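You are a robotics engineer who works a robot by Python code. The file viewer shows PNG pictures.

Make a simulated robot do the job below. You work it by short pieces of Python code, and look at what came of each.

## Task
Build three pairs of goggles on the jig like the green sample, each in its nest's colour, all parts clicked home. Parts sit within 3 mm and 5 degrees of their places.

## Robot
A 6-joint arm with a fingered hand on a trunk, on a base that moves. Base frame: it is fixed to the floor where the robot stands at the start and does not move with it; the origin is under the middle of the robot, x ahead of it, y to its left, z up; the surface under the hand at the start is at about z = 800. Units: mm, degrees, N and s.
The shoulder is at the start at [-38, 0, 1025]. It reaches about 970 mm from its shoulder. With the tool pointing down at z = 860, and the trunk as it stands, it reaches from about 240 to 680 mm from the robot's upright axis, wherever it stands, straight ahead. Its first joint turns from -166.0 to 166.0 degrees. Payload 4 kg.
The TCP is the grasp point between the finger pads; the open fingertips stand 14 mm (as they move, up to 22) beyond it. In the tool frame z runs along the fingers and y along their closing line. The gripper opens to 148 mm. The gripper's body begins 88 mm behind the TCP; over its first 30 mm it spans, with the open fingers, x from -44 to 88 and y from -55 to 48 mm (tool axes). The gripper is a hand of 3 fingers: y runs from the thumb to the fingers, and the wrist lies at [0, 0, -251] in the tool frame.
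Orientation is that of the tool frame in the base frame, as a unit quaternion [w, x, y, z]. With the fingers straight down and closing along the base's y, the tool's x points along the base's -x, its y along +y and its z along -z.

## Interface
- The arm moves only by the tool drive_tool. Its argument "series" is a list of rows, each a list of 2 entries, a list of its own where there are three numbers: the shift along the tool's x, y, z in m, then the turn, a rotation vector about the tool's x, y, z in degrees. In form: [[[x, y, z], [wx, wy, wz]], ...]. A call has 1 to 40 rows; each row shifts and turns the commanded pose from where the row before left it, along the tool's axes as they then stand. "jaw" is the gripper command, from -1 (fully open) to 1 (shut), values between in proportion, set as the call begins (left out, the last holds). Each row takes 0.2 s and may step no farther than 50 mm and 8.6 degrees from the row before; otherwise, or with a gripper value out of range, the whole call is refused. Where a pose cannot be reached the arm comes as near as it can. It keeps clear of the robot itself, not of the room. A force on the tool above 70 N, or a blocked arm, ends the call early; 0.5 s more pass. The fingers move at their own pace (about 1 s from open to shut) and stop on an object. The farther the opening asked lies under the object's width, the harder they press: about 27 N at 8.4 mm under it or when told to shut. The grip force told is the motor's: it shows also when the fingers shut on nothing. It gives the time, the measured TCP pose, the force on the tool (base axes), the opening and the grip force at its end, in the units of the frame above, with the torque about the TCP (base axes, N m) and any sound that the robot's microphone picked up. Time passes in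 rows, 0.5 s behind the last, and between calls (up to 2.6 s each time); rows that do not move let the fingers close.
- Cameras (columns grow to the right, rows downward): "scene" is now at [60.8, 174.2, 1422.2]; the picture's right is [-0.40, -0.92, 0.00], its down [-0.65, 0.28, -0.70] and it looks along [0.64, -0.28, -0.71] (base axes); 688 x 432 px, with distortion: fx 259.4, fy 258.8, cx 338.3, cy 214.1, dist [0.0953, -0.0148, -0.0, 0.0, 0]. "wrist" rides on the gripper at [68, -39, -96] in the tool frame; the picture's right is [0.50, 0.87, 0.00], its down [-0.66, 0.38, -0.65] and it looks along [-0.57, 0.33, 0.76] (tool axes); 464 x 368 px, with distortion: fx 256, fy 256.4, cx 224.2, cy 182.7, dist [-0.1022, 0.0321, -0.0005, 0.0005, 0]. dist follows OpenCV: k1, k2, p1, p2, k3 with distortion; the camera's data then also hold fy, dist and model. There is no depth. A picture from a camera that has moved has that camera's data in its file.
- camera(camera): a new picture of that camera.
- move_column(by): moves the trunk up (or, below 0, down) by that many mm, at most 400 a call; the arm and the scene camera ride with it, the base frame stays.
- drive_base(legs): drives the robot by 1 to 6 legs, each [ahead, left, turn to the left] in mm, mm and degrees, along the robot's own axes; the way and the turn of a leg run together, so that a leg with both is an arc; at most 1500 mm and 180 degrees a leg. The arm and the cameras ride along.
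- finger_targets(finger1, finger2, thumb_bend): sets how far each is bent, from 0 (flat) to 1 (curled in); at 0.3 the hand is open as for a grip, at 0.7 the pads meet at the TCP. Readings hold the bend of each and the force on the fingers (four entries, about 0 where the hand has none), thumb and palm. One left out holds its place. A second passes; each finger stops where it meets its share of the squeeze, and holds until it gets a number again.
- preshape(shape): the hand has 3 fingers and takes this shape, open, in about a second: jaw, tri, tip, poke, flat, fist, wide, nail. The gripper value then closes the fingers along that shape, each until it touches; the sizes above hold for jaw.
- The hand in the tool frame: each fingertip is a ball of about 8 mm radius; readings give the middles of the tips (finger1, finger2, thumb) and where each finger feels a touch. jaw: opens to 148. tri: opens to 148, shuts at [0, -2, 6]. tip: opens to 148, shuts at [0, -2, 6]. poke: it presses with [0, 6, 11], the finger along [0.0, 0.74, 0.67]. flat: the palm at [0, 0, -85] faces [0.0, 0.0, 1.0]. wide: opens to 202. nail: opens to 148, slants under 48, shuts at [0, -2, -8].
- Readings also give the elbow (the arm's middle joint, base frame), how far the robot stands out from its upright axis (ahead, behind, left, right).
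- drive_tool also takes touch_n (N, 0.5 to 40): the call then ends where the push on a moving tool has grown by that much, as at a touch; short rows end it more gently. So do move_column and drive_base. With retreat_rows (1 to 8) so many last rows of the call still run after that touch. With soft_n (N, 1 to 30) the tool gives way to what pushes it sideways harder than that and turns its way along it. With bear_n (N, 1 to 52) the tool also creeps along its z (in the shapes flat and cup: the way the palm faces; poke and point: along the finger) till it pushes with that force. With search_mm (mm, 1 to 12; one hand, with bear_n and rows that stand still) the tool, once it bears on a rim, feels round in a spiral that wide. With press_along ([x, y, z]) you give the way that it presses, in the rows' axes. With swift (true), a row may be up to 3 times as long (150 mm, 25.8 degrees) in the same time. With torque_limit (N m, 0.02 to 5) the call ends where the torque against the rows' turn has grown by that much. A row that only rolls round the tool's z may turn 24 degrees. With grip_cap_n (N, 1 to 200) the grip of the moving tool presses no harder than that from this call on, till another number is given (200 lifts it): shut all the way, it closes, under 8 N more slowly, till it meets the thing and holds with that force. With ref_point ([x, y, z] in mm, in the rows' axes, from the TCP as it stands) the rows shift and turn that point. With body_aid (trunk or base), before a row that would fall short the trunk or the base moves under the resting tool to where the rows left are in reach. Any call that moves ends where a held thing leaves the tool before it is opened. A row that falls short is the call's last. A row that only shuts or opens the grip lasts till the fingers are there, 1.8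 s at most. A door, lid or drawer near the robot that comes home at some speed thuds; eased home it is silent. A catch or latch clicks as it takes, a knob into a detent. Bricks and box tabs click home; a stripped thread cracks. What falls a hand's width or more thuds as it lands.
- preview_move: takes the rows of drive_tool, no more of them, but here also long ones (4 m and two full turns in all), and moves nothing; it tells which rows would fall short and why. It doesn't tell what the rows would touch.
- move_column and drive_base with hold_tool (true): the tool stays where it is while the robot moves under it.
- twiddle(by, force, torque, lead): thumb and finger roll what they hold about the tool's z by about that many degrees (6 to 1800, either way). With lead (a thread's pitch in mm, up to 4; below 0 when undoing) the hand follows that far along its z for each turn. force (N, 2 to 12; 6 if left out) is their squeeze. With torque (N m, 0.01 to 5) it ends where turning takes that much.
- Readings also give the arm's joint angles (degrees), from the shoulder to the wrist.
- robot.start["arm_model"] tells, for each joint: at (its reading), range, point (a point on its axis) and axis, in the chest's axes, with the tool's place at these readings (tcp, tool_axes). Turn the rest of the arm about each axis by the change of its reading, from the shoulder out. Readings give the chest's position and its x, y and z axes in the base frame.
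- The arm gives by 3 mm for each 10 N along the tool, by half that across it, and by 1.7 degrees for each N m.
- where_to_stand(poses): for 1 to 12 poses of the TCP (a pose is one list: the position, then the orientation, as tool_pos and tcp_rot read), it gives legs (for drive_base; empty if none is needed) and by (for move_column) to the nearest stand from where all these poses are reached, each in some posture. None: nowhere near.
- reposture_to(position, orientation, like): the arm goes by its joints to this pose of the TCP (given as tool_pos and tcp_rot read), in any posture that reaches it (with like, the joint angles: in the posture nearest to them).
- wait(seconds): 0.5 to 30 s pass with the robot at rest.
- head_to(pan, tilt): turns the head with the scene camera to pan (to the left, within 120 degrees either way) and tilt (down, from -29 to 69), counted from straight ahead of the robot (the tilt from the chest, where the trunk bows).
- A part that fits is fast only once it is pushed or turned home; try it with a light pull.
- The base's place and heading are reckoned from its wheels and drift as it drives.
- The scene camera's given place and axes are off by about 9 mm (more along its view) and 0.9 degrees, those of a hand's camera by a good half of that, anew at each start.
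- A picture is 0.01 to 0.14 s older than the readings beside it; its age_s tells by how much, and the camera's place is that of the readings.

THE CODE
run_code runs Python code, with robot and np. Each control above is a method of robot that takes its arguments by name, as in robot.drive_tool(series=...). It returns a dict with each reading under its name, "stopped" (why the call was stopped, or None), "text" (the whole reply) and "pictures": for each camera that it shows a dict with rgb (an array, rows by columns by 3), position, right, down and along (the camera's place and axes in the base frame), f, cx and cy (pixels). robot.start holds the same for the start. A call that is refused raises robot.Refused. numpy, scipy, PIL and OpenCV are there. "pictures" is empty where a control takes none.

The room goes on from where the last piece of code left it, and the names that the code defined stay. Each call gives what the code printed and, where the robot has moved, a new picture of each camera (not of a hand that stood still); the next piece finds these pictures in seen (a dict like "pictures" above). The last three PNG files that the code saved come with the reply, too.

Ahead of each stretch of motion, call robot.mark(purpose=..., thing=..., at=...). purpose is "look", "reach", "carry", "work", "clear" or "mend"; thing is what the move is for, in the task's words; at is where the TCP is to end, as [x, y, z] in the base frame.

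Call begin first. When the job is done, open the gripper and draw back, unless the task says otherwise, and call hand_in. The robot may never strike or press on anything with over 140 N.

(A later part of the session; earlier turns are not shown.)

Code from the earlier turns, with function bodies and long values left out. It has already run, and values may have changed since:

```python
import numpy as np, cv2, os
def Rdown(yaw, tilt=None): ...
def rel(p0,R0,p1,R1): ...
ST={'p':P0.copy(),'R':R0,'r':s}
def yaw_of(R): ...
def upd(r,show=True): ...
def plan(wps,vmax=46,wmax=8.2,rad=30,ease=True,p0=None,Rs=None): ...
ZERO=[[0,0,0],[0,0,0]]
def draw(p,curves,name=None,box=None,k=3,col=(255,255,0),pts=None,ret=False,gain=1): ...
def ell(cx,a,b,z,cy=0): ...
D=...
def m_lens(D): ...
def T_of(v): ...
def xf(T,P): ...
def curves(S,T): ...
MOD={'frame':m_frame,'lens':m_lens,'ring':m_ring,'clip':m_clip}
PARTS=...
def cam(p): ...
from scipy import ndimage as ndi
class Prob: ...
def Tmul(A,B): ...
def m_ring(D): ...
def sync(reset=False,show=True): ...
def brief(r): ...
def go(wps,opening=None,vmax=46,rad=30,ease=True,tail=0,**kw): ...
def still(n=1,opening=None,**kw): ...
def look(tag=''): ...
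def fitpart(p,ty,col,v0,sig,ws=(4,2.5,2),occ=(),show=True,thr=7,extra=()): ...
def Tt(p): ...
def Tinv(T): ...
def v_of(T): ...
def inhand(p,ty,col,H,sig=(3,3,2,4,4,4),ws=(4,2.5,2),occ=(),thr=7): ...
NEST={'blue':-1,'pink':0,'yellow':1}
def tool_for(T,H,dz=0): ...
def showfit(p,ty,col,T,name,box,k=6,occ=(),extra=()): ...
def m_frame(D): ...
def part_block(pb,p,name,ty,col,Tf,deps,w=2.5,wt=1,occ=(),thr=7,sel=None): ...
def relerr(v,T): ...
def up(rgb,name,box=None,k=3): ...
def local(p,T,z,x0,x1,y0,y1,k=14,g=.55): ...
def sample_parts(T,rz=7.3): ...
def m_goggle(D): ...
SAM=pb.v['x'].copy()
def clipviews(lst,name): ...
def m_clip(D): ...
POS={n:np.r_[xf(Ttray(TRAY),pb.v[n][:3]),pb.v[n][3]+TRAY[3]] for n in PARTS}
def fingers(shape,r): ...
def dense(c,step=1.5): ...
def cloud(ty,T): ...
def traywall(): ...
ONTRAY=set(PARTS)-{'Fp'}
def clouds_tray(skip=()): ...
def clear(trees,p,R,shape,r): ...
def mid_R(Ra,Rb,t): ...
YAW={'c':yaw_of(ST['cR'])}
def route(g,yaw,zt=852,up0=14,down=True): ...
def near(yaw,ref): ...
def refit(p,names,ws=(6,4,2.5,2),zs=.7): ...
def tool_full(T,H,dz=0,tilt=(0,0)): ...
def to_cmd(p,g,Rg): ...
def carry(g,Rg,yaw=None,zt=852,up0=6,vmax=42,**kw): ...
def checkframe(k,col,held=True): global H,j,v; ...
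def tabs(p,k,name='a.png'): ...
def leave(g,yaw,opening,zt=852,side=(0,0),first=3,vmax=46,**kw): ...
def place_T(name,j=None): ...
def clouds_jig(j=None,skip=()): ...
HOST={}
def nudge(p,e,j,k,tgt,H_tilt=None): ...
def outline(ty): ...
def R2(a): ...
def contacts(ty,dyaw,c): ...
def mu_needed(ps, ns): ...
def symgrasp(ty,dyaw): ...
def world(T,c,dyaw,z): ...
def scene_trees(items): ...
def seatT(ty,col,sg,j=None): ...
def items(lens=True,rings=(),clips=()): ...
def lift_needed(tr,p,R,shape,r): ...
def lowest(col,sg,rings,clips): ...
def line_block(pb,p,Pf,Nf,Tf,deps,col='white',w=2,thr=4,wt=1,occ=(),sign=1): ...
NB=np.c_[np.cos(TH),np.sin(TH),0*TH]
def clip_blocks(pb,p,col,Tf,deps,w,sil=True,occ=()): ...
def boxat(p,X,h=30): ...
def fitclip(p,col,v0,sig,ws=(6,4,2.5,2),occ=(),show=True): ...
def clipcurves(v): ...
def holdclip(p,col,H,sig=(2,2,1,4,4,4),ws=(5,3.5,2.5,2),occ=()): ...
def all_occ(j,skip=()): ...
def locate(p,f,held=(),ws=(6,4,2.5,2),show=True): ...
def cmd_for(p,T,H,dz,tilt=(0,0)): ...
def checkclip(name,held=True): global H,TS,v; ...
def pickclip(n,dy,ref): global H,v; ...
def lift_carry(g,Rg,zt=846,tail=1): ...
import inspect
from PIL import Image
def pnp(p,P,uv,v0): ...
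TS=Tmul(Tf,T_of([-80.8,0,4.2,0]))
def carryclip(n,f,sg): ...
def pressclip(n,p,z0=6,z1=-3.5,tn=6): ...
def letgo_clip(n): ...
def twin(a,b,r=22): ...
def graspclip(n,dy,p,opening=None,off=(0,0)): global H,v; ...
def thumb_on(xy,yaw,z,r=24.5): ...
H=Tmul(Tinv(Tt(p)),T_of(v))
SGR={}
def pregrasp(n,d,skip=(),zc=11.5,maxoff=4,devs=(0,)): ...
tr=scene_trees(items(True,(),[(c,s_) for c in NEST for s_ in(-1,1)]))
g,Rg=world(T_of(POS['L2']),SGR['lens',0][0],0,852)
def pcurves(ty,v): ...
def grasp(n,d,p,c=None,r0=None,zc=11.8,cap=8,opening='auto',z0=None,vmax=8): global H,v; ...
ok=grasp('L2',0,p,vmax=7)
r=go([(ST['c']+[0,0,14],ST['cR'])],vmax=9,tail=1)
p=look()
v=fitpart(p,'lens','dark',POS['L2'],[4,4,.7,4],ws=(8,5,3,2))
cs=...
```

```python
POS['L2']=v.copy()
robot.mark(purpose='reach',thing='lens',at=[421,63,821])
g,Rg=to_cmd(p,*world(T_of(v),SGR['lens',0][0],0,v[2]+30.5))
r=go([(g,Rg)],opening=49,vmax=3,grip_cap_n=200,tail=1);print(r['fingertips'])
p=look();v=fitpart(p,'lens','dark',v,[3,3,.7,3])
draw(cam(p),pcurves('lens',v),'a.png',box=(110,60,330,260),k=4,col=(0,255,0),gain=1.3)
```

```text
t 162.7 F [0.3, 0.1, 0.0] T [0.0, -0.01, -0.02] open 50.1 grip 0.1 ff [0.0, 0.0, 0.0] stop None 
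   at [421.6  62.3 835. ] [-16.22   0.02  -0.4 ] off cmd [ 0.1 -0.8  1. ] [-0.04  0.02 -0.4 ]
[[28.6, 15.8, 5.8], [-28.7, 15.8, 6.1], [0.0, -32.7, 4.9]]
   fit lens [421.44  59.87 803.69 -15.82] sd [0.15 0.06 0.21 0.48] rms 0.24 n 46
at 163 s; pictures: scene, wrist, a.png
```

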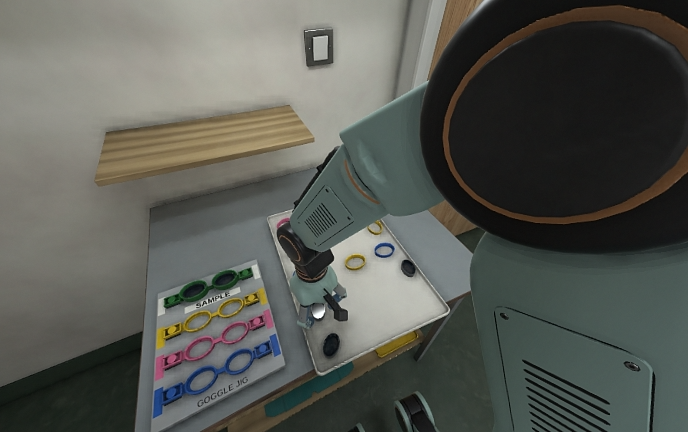

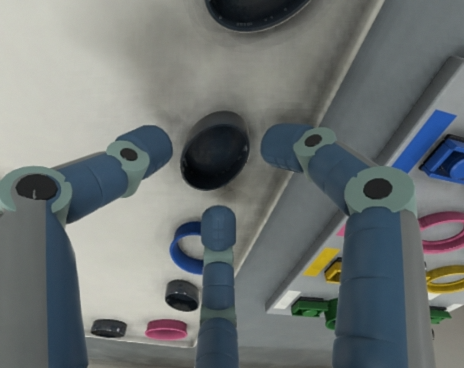

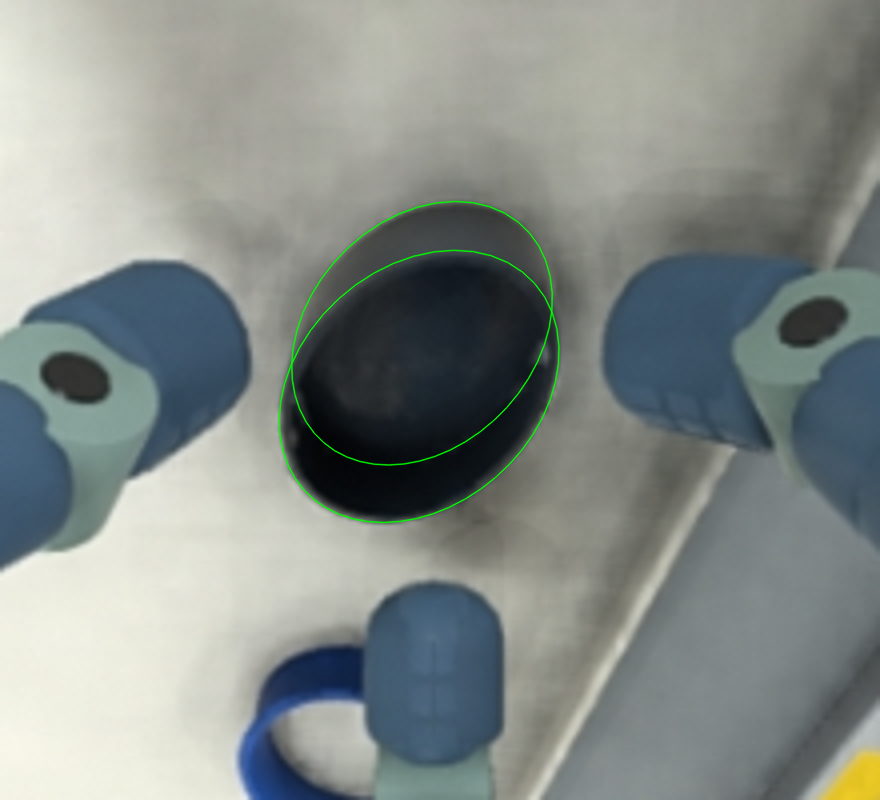

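```python
ok=grasp('L2',0,p,opening=None,z0=8,vmax=7);print(ok)
```

```text
t 163.8 F [0.1, 0.5, 0.8] T [0.02, 0.05, 0.02] open 48.8 grip 0.1 ff [0.0, 0.0, 0.1] stop None 
   at [423.   61.4 821.2] [-15.94  -0.02  -0.02] off cmd [ 0.9 -1.8  0.7] [-0.16 -0.02 -0.02]
   fit lens [421.95  58.35 803.44 -16.53] sd [0.16 0.06 0.28 0.65] rms 0.16 n 34
   before [ 0.2 -3.2 17.7]
t 164.9 F [0.2, -1.0, 0.2] T [0.01, -0.01, -0.01] open 34.6 grip 5.7 ff [5.0, 4.2, 5.8] stop None {'mean force': [0.06, 0.01, 0.37], 'touch': [[18.9, 9.1, 5.7], [-17.8, 8.6, 6.2], [0.1, -18.7, 6.1]]}
   at [423.   61.4 821.3] [-15.94  -0.01  -0.01] off cmd [ 1.  -1.8  0.8] [-0.16 -0.01 -0.01]
   fit lens [423.06  59.89 803.51 -18.97  -0.     0.06] sd [0.39 0.32 0.69 2.63 0.7  0.69] rms 0.13 n 11
   in hand [-0.45 -1.47 17.77] angles [-3.02  0.01  0.05]
   tips [[22.2, 12.6, 6.0], [-21.7, 13.5, 6.2], [-0.1, -23.6, 6.4]]
True
at 165 s; pictures: scene, wrist, c.png
```

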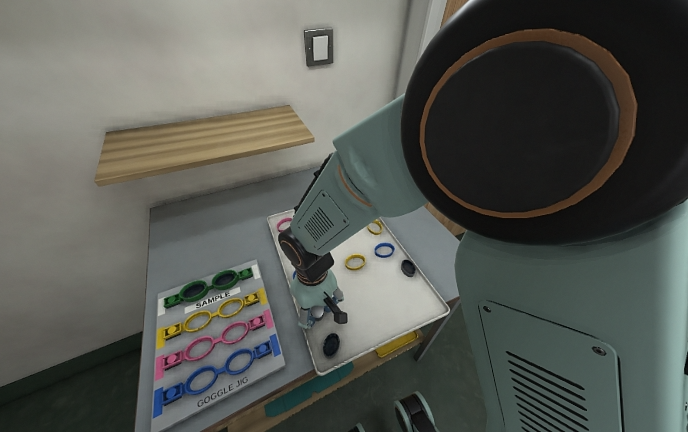

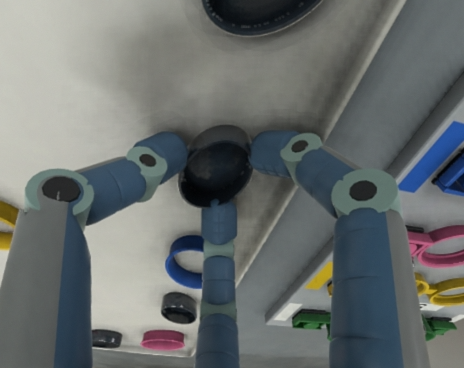

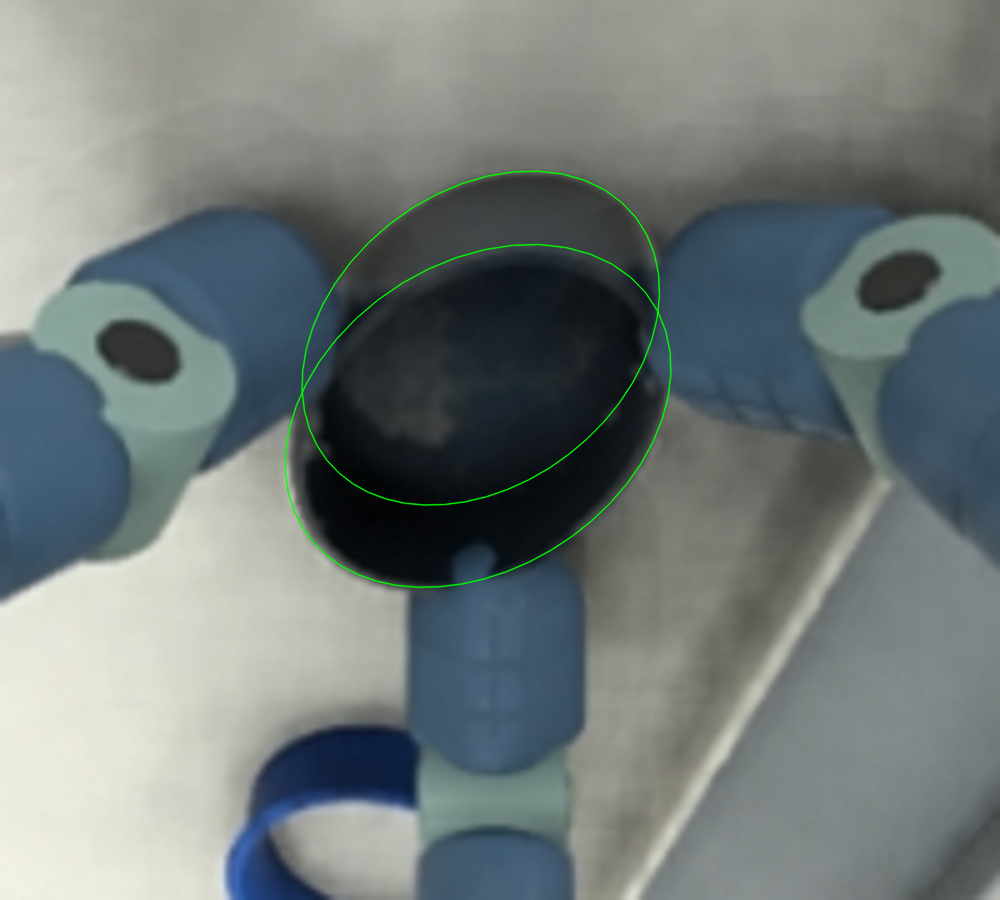

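```python
def handmask(p):
    I=cv2.GaussianBlur(np.asarray(p['rgb'],np.float32),(0,0),1);R,G,B=I[...,0]+1,I[...,1]+1,I[...,2]+1
    m=((R/B<.72)&(R/B>.38)&(G/B>.66)&(G/B<.88)&(B>48))|((G-R>.12*G)&(G>B)&(G-B<.14*G)&(G>45))
    m=ndi.binary_opening(m,iterations=2); m=ndi.binary_closing(np.pad(m,4,mode='edge'),iterations=2)[4:-4,4:-4]
    l,n=ndi.label(m); sz=ndi.sum(m,l,range(n+1)); keep=[i for i in range(1,n+1) if sz[i]>900]; m=np.isin(l,keep)
    m[200:,425:452]=True; m[200:,:25]=True
    return ndi.binary_dilation(m,iterations=2)
old=p['hand'];p['hand']=handmask(p)
im=np.clip(p['rgb']*1.3,0,255);a=im.copy();a[old]=a[old]*.5+[120,0,0];b=im.copy();b[p['hand']]=b[p['hand']]*.5+[120,0,0]
Image.fromarray(np.hstack([a,b]).astype(np.uint8)).save('a.png')
H,v=inhand(p,'lens','dark',H,(3,3,.7,5,.7,.7),ws=(3,2.5,2))
draw(cam(p),pcurves('lens',v),'c.png',(160,110,280,230),8,(0,255,0),gain=2.5)
```

```text
   fit lens [421.58  59.9  817.1  -18.92  -0.43  -0.06] sd [0.35 0.11 0.69 1.1  0.69 0.67] rms 0.30 n 14
   in hand [-0.63 -2.18 17.91] angles [-2.7  -0.06  0.09]
at 165 s; pictures: a.png, c.png
```

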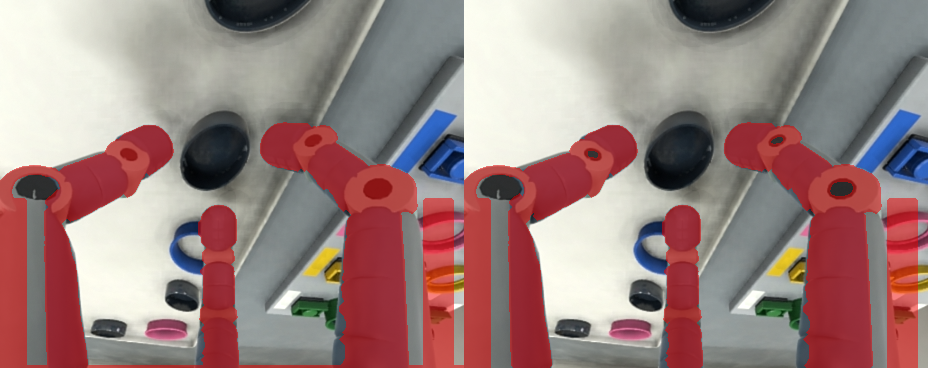

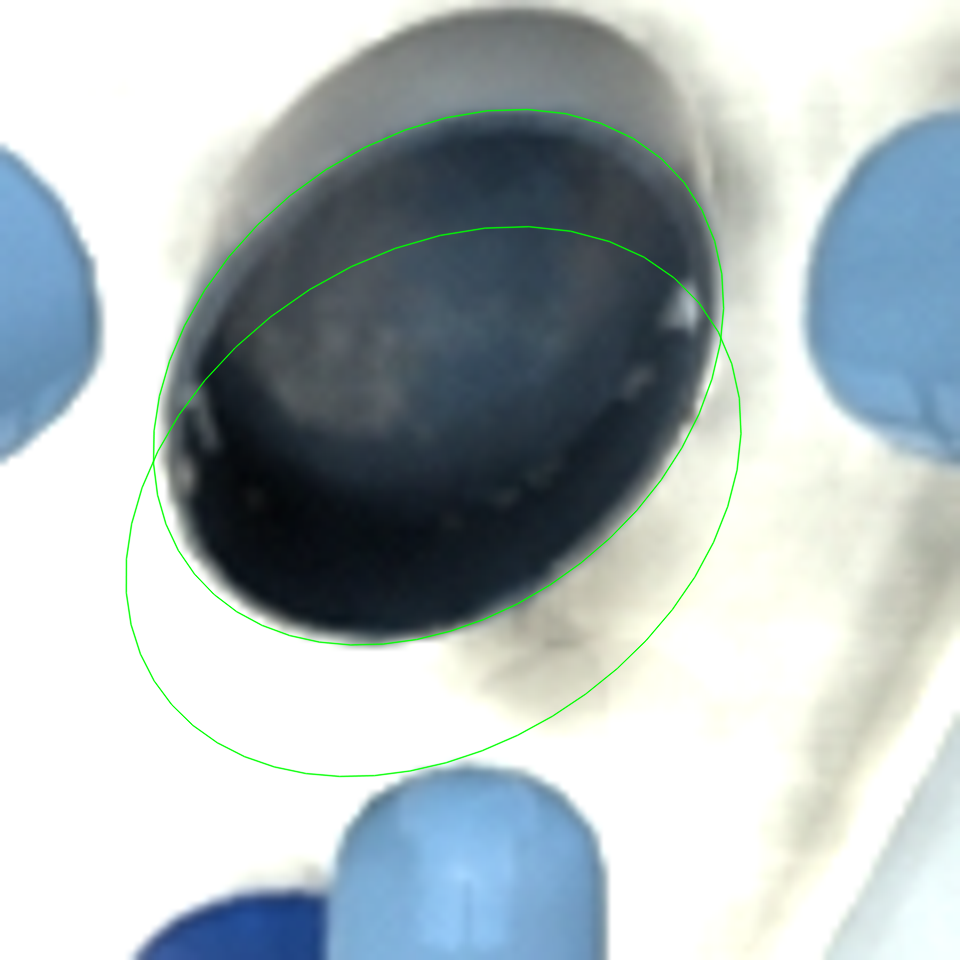

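```python
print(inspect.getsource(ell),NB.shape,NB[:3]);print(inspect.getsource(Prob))
ph=p
p=look();H=(np.array([-0.45,-1.47,17.77]),Rdown(0).as_matrix()@T_of([0,0,0,-3.0])[1])
H,v=inhand(p,'lens','dark',H,(3,3,.7,5,.7,.7),ws=(3,2.5,2))
draw(cam(p),pcurves('lens',v),'c.png',(160,110,280,230),8,(0,255,0),gain=2.5)
im=np.clip(p['rgb']*1.3,0,255);b=im.copy();b[p['hand']]=b[p['hand']]*.5+[120,0,0]
Image.fromarray(b.astype(np.uint8)[100:260,140:300]).resize((800,800)).save('a.png')
```

```text
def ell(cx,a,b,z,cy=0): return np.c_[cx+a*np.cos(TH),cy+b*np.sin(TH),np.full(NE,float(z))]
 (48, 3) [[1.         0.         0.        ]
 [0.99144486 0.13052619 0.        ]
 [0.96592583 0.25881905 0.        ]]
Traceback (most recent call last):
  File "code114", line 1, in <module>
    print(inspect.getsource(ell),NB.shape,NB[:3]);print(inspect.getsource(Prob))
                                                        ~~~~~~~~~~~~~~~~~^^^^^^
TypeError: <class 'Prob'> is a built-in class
at 165 s; pictures: none, as the robot has not moved
```

```python
ph=p
p=look();H=(np.array([-0.45,-1.47,17.77]),Rdown(0).as_matrix()@T_of([0,0,0,-3.0])[1])
H,v=inhand(p,'lens','dark',H,(3,3,.7,5,.7,.7),ws=(3,2.5,2))
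draw(cam(p),pcurves('lens',v),'c.png',(160,110,280,230),8,(0,255,0),gain=2.5)
im=np.clip(p['rgb']*1.3,0,255);b=im.copy();b[p['hand']]=b[p['hand']]*.5+[120,0,0]
Image.fromarray(b.astype(np.uint8)[100:260,140:300]).resize((800,800)).save('a.png')
```

```text
fit lens [423.27  59.99 803.48 -17.06  -0.13  -0.32] sd [0.24 0.11 0.31 0.84 0.64 0.55] rms 0.25 n 30
   in hand [-0.62 -1.31 17.8 ] angles [-1.11 -0.12 -0.33]
at 165 s; pictures: c.png, a.png
```

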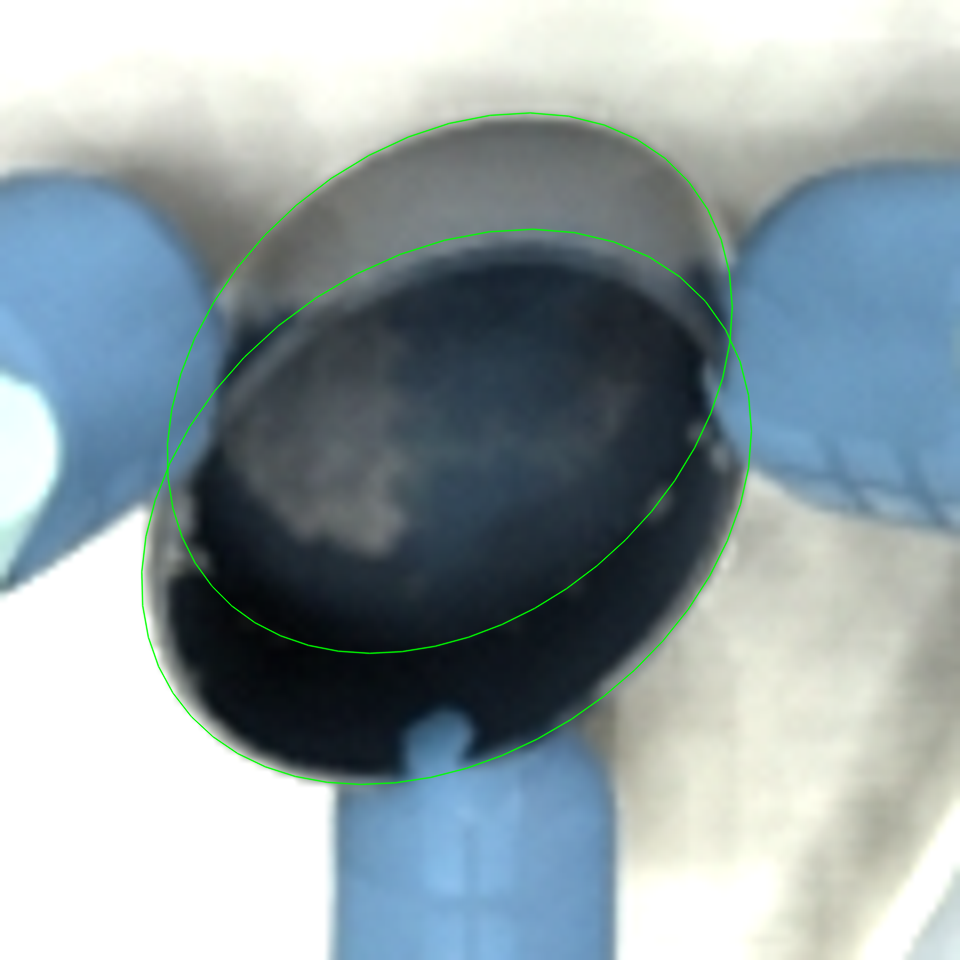

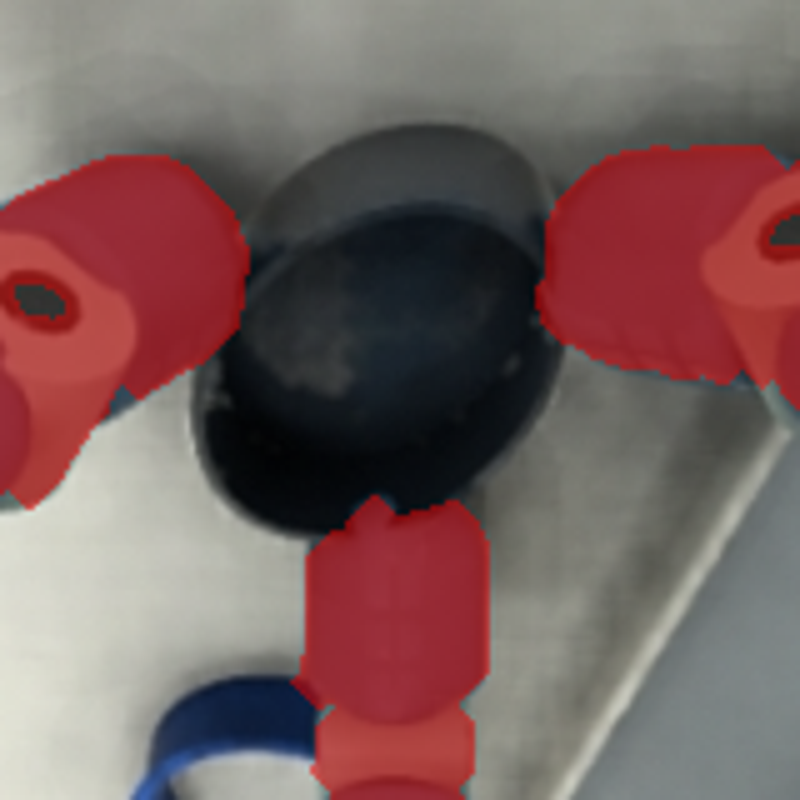

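```python
SEATZ={'lens':1.8,'ring':7.8}
def carrypart(n,f,sg,ref=None,dz=10,zt=862):
    ty=PARTS[n][0];HOST[n]=(f,sg);ONTRAY.discard(n);opts=[]
    for fl in(0,180):
        g,Rg=tool_full(Tmul(place_T(f),T_of([sg*34,0,SEATZ[ty],fl])),H,dz);az=np.degrees(np.arctan2(g[1]+49,g[0]-90))
        y=near(yaw_of(Rg),az-90);opts.append((abs(y-(YAW['c'] if ref is None else ref))+1000*(abs(y-az+90)>167),fl,g,Rg,y))
    _,fl,g,Rg,y=min(opts,key=lambda o:o[0]);FLIP[n]=fl;print('   yaw',round(YAW['c']),'->',round(y))
    robot.mark(purpose='carry',thing=name_of(n),at=list(g-[0,0,dz]))
    c=ST['c']+[0,0,10];pre=[rel(ST['c'],ST['cR'],ST['c']+[0,0,3],ST['cR']),rel(ST['c']+[0,0,3],ST['cR'],c,ST['cR'])]
    ST['c']=c;w=route(g,y,zt,16);w[-1]=(g+[0,0,8],Rg);w.append((g,Rg))
    r=robot.drive_tool(series=pre+plan(w,vmax=44,rad=22,p0=c,Rs=ST['cR'])+[ZERO]);upd(r,False);brief(r);ST['c'],ST['cR']=np.array(g,float),Rg;sync(bool(r['stopped']))
    if not r['stopped']: return checkpart(n)
    return None,None
FLIP={}
def name_of(n): return 'lens' if PARTS[n][0]=='lens' else PARTS[n][1]+' ring'
def checkpart(n,held=True,sig=None,ws=None,gain=1.4):
    global H,v,TS
    f,sg=HOST[n];ty,col=PARTS[n][:2];p=look()
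    Tc=Tmul(Tt(p),H) if held else T_of(v)
    Tf=locate(p,f,[(MOD[ty](D),Tc)]);TS=Tmul(Tf,T_of([sg*34,0,SEATZ[ty]-.2,FLIP[n]]))
    if held: H,v=inhand(p,ty,col,H,sig or (.7,.7,.5,2,1.5,1.5),ws=ws or (3.5,2.5,2),occ=[(m_frame(D),Tf)] if ty=='ring' else ())
    else: v=fitpart(p,ty,col,v_of(TS),sig or [1.5,1.5,1.5,4,3,3],ws=ws or (5,3.5,2.5,2),occ=[(m_frame(D),Tf)])
    e=relerr(v,TS)
    draw(cam(p),pcurves(ty,v)+[(c,(255,255,0)) for c in curves(MOD[ty](D),TS)],'a.png',box=(110,60,330,260),k=5,col=(0,255,0),gain=gain)
    return p,e
print(YAW,yaw_of(ST['cR']))
p,e=carrypart('L2','Fy',-1)
```

```text
{'c': np.float64(-15.917353748159012)} -15.7802343956467
   yaw -16 -> -88
t 168.4 F [-0.4, -0.1, -1.2] T [-0.01, 0.02, 0.0] open 34.9 grip 8.2 ff [7.2, 6.3, 9.1] stop None {'touch': [[18.4, 7.5, 6.5], [-18.4, 8.1, 4.9], [-0.4, -18.5, 5.6]]}
   at [508.3 310.4 841.8] [-87.78   0.19   0.27] off cmd [1.4 0.1 0.1] [-0.05  0.08 -0.06]
   jig [447.25 275.62 811.7  -88.69   0.05   0.  ] Fy in nest [0.2  0.17 0.05] rms 0.21 n 429
   fit lens [507.41 308.76 824.32 -88.14   1.29   0.7 ] sd [0.23 0.31 0.33 0.94 1.05 0.94] rms 0.25 n 20
   in hand [-1.7  -1.03 17.5 ] angles [-0.35  1.09  0.44]
   part in its place: along 2.04 across 0.99 up 10.77 yaw 0.51 tilt 1.2 0.7
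at 168 s; pictures: scene, wrist, a.png
```

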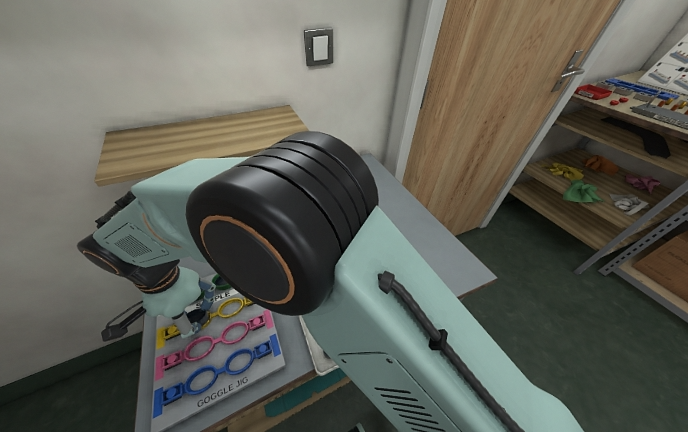

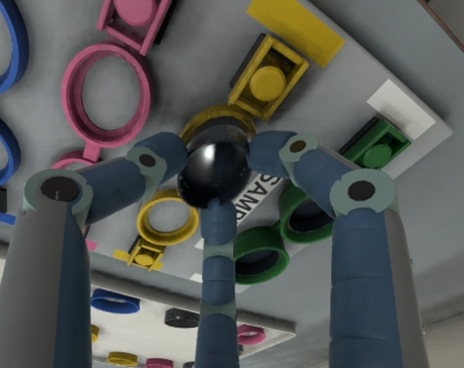

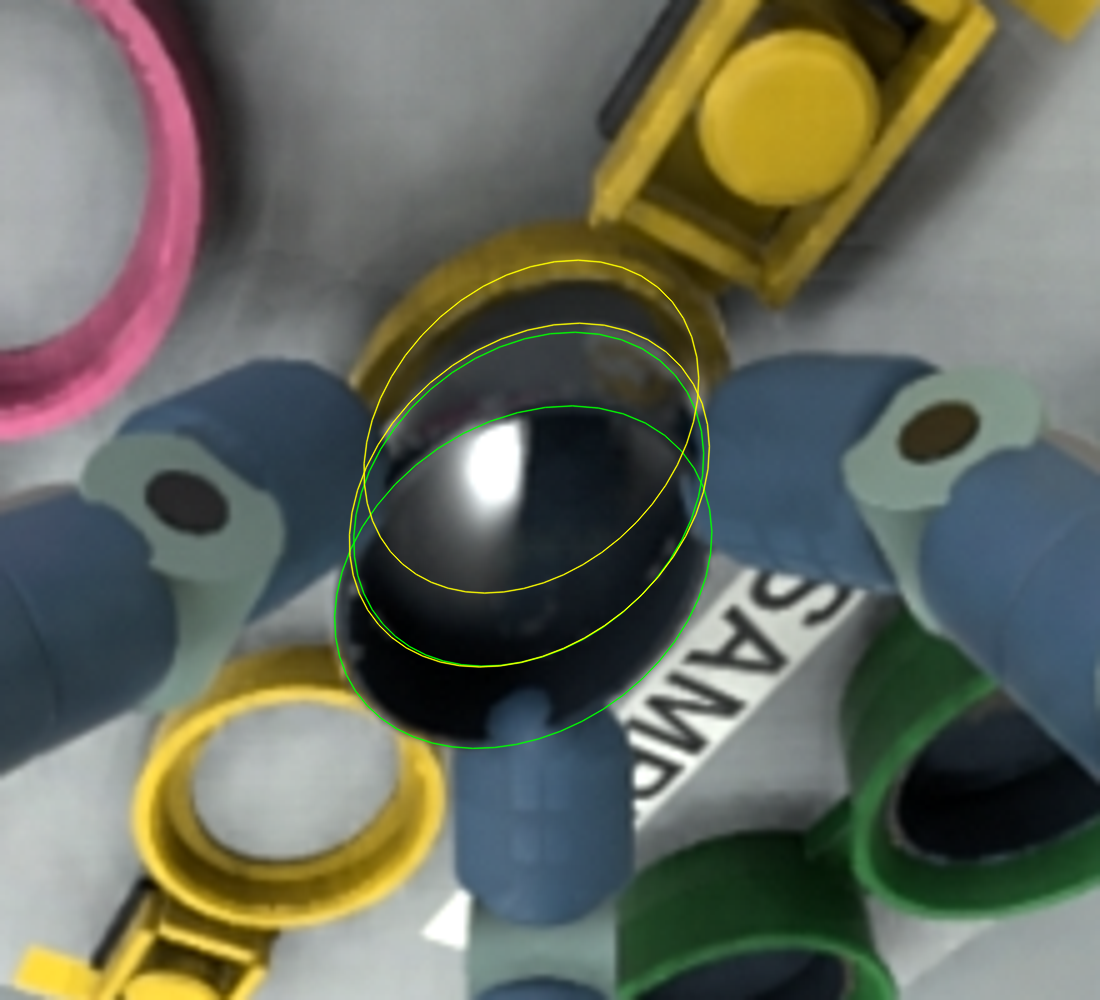

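```python
HT=(np.array([-0.62,-1.31,17.8]),Rdown(0).as_matrix()@T_of([0,0,0,-1.1])[1])
H=HT;p,e=checkpart('L2',sig=(1,1,.1,1.5,.2,.2),ws=(2,1.5,1.5),gain=2.2)
print(ST['r']['fingertips'])
draw(cam(p),pcurves('lens',v),'c.png',(160,110,280,230),8,(0,255,0),gain=2.5)
```

```text
jig [447.26 275.63 811.69 -88.69   0.04  -0.01] Fy in nest [0.22 0.16 0.06] rms 0.22 n 427
   fit lens [507.43 308.51 824.03 -88.83   0.23   0.3 ] sd [0.11 0.16 0.1  0.81 0.2  0.2 ] rms 0.43 n 20
   in hand [-1.95 -1.02 17.79] angles [-1.05  0.04  0.04]
   part in its place: along 2.29 across 1.02 up 10.50 yaw -0.20 tilt 0.2 0.3
[[20.9, 12.4, 5.3], [-20.7, 12.6, 4.1], [0.0, -24.7, 6.0]]
at 168 s; pictures: a.png, c.png
```

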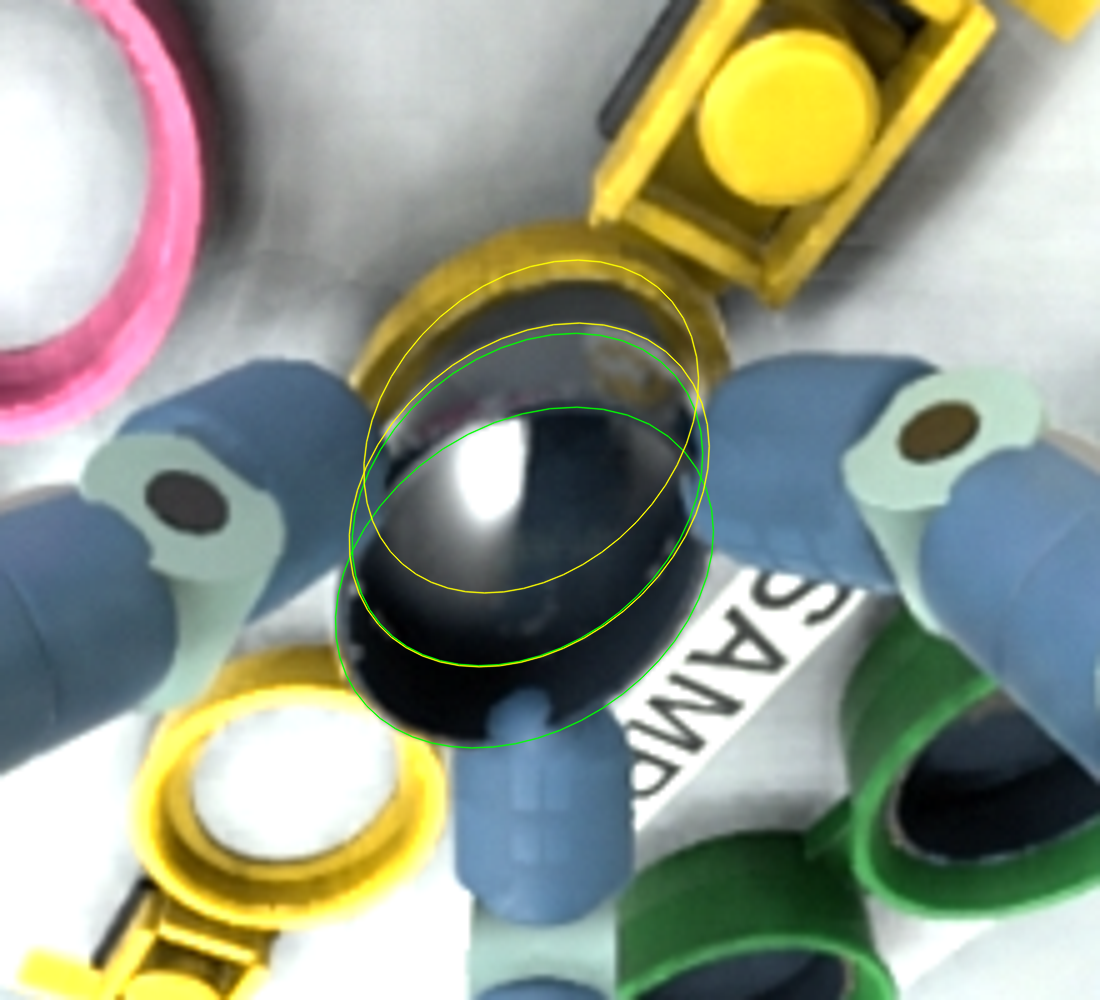

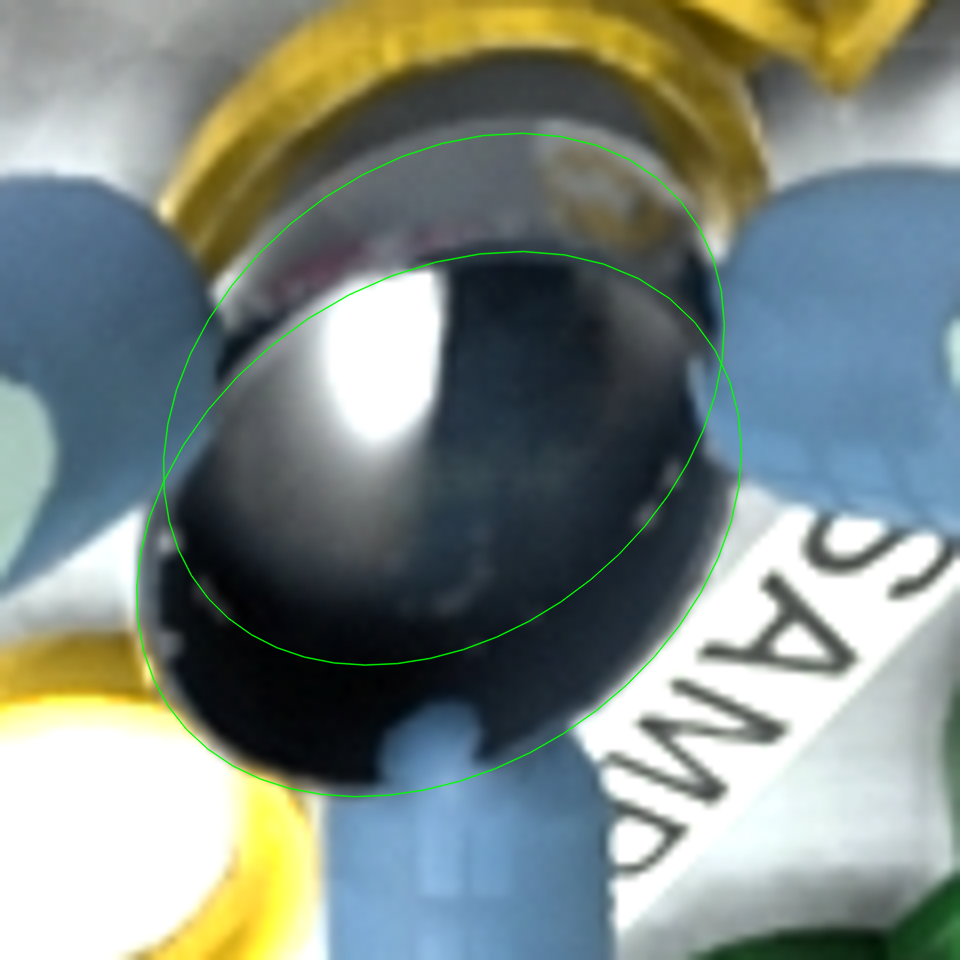

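```python
H=(np.array([-1.2,-1.2,17.7]),Rdown(0).as_matrix()@T_of([0,0,0,-1.1])[1])
def presspart(n,p,z0=7.5,z1=-5,tn=7,vmax=2.6):
    g,Rg=cmd_for(p,TS,H,0);robot.mark(purpose='work',thing=name_of(n),at=list(g))
    r=go([(g+[0,0,z0],Rg),(g+[0,0,z1],Rg)],vmax=vmax,ease=False,rad=1,touch_n=tn)
    print('HEARD',r.get('heard'));return r
r=presspart('L2',p)
p,e=checkpart('L2',sig=(1,1,1,1.5,1,1),gain=1.8)
```

```text
t 170.2 F [0.5, -0.5, 1.6] T [0.05, 0.01, 0.05] open 35.0 grip 8.3 ff [7.6, 5.9, 9.8] stop stopped in row 6: the force on the tool changed by as much as was asked; the commanded pose now lies on the row's line, as far along as the tool got {'touch': [[17.4, 8.5, 5.6], [-18.1, 7.7, 4.9], [0.0, -19.9, 5.4]]}
   at [508.2 310.9 835.4] [-87.38  -0.02  -0.04] off cmd [0. 0. 0.] [0. 0. 0.]
HEARD None
   jig [448.   274.77 812.23 -88.79   0.05   0.03] Fy in nest [0.34 0.16 0.08] rms 0.21 n 371
   fit lens [506.77 309.71 817.67 -88.93   0.28   0.74] sd [0.33 0.55 0.52 1.02 0.84 0.86] rms 0.23 n 19
   in hand [-1.11 -1.52 17.76] angles [-1.55  0.3   0.78]
   part in its place: along -0.04 across -0.40 up 3.57 yaw -0.21 tilt 0.2 0.7
at 170 s; pictures: scene, wrist, a.png
```

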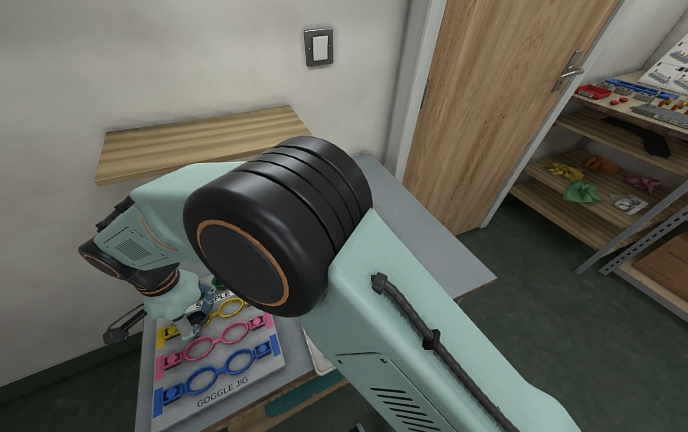

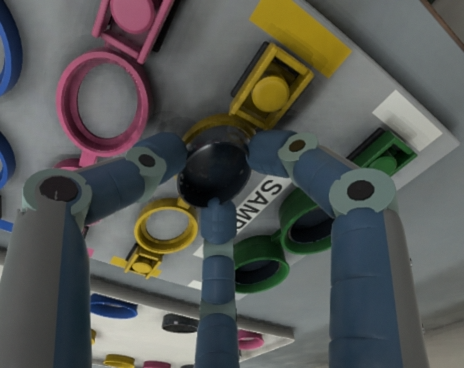

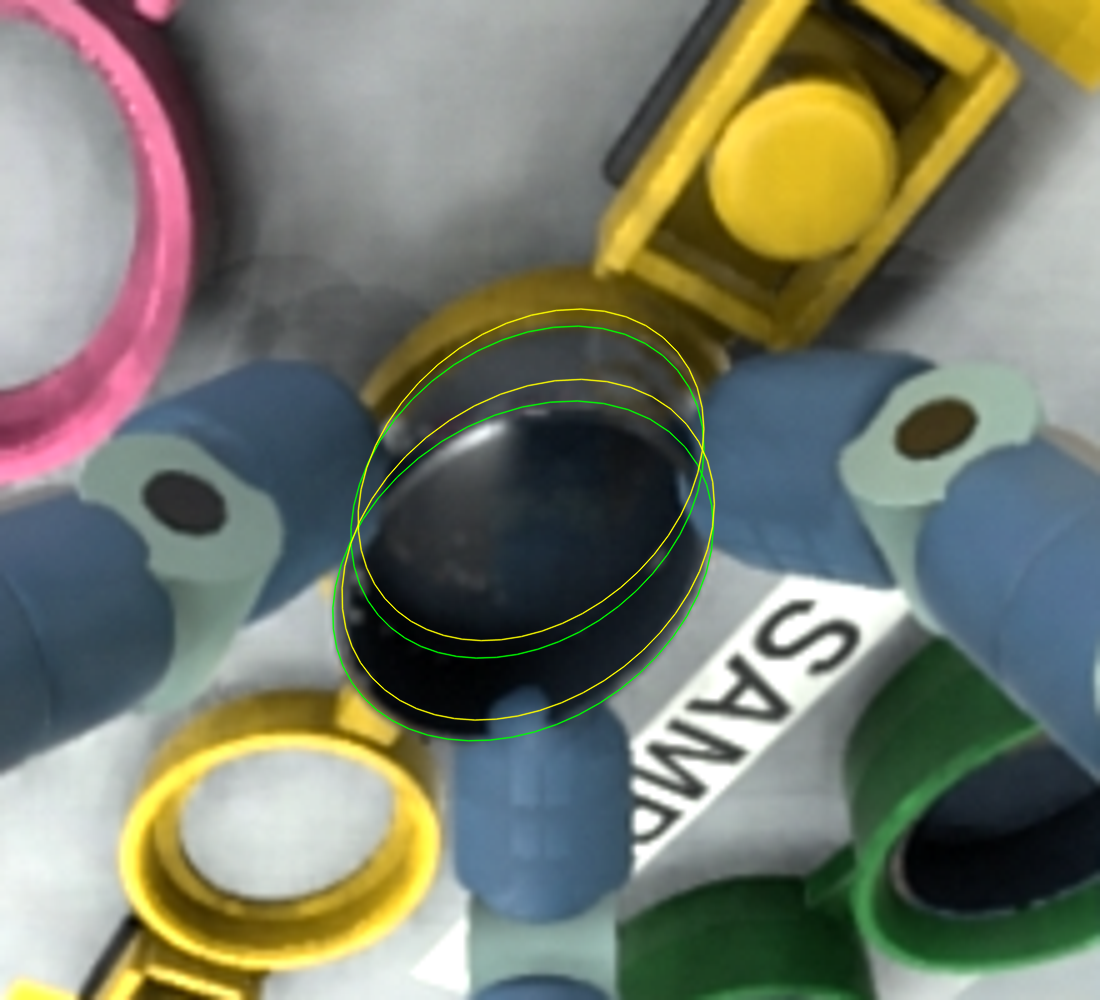

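```python
r=go([(ST['c']+[0,0,-7],ST['cR'])],vmax=1.8,ease=False,touch_n=13)
print('HEARD',r.get('heard'))
p,e=checkpart('L2',sig=(1,1,1.5,1.5,1,1),gain=1.8)
```

```text
t 171.4 F [1.2, -1.2, 11.9] T [-0.06, -0.08, -0.05] open 33.9 grip 8.4 ff [9.7, 12.5, 8.0] stop None {'touch': [[17.5, 7.4, 7.2], [-18.3, 8.9, 8.8], [-0.1, -20.2, 6.3]]}
   at [508.6 312.1 832. ] [-87.42   0.27  -0.02] off cmd [0.3 1.2 3.6] [-0.04  0.29  0.02]
HEARD None
   jig [447.52 275.78 811.01 -88.85   0.01   0.01] Fy in nest [-0.26 -0.29 -0.01] rms 0.18 n 341
   fit lens [506.37 311.01 816.06 -89.02   1.26   0.74] sd [0.22 0.29 0.37 0.94 0.89 0.72] rms 0.21 n 21
   in hand [-0.98 -2.33 15.96] angles [-1.6   0.98  0.77]
   part in its place: along 0.22 across 0.05 up 3.23 yaw -0.15 tilt 1.2 0.7
at 171 s; pictures: scene, wrist, a.png
```

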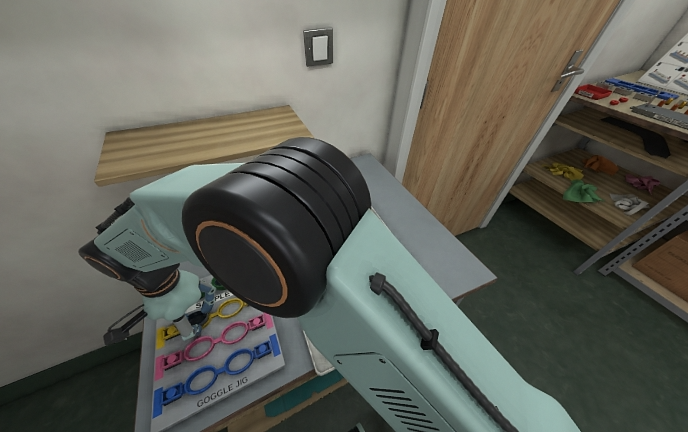

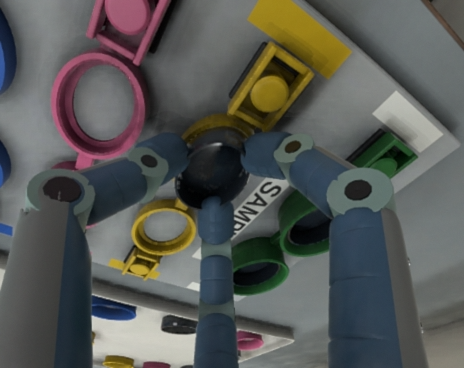

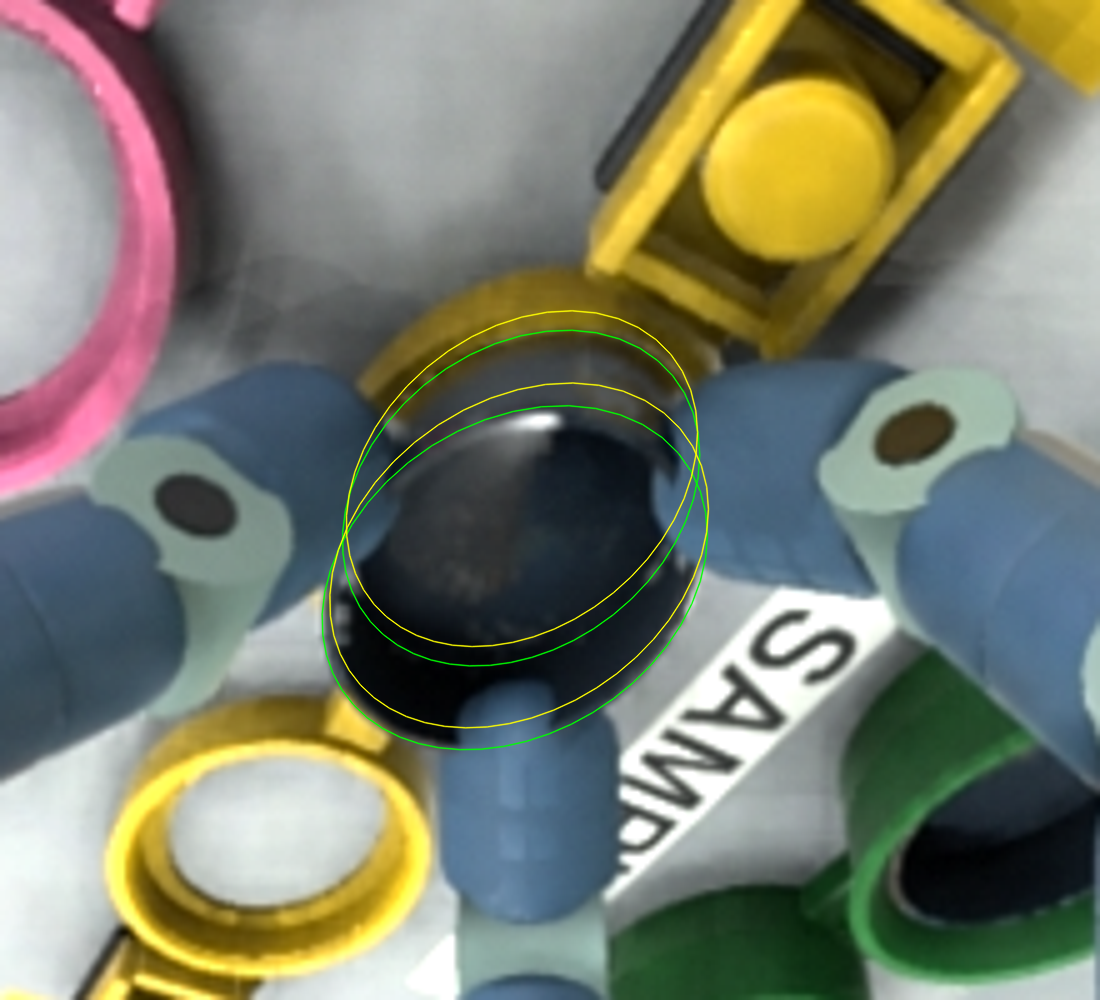

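```python
j=locate.j
Tp=place_T('Fp',j)
def rimc(T,sg):
    return [(xf(T,np.vstack([e_,e_[:1]])),c) for e_,c in [(ell(sg*34,27.58,20.57,7.54),(0,255,0)),(ell(sg*34,24.96,17.95,7.54),(0,255,0)),(ell(sg*34,24.96,17.95,1.8),(0,255,255)),(ell(sg*34,20.87,13.86,0.1),(255,255,0))]]
a=draw(cam(p),[],box=(45,40,165,165),k=8,gain=1.4,ret=True);b=draw(cam(p),rimc(Tp,-1),box=(45,40,165,165),k=8,gain=1.4,ret=True)
Image.fromarray(np.hstack([a,b])).save('a.png')
Ts=Tmul(T_of(j),T_of(SAM))
cs=[]
for sg in(-1,1):
    for z,c in[(15,(255,255,0)),(18,(255,0,0))]:
        e_=ell(sg*34,23.7,16.8,z);cs.append((xf(Ts,np.vstack([e_,e_[:1]])),c))
    cs+=[(c,(0,255,255)) for c in curves(m_ring(D),Tmul(Ts,T_of([sg*34,0,7.8,0])))]
a=draw(cam(p),[],box=(225,170,345,295),k=8,gain=2.2,ret=True);b=draw(cam(p),cs,box=(225,170,345,295),k=8,gain=2.2,ret=True)
Image.fromarray(np.hstack([a,b])).save('b.png')
```

```text
at 171 s; pictures: a.png, b.png
```

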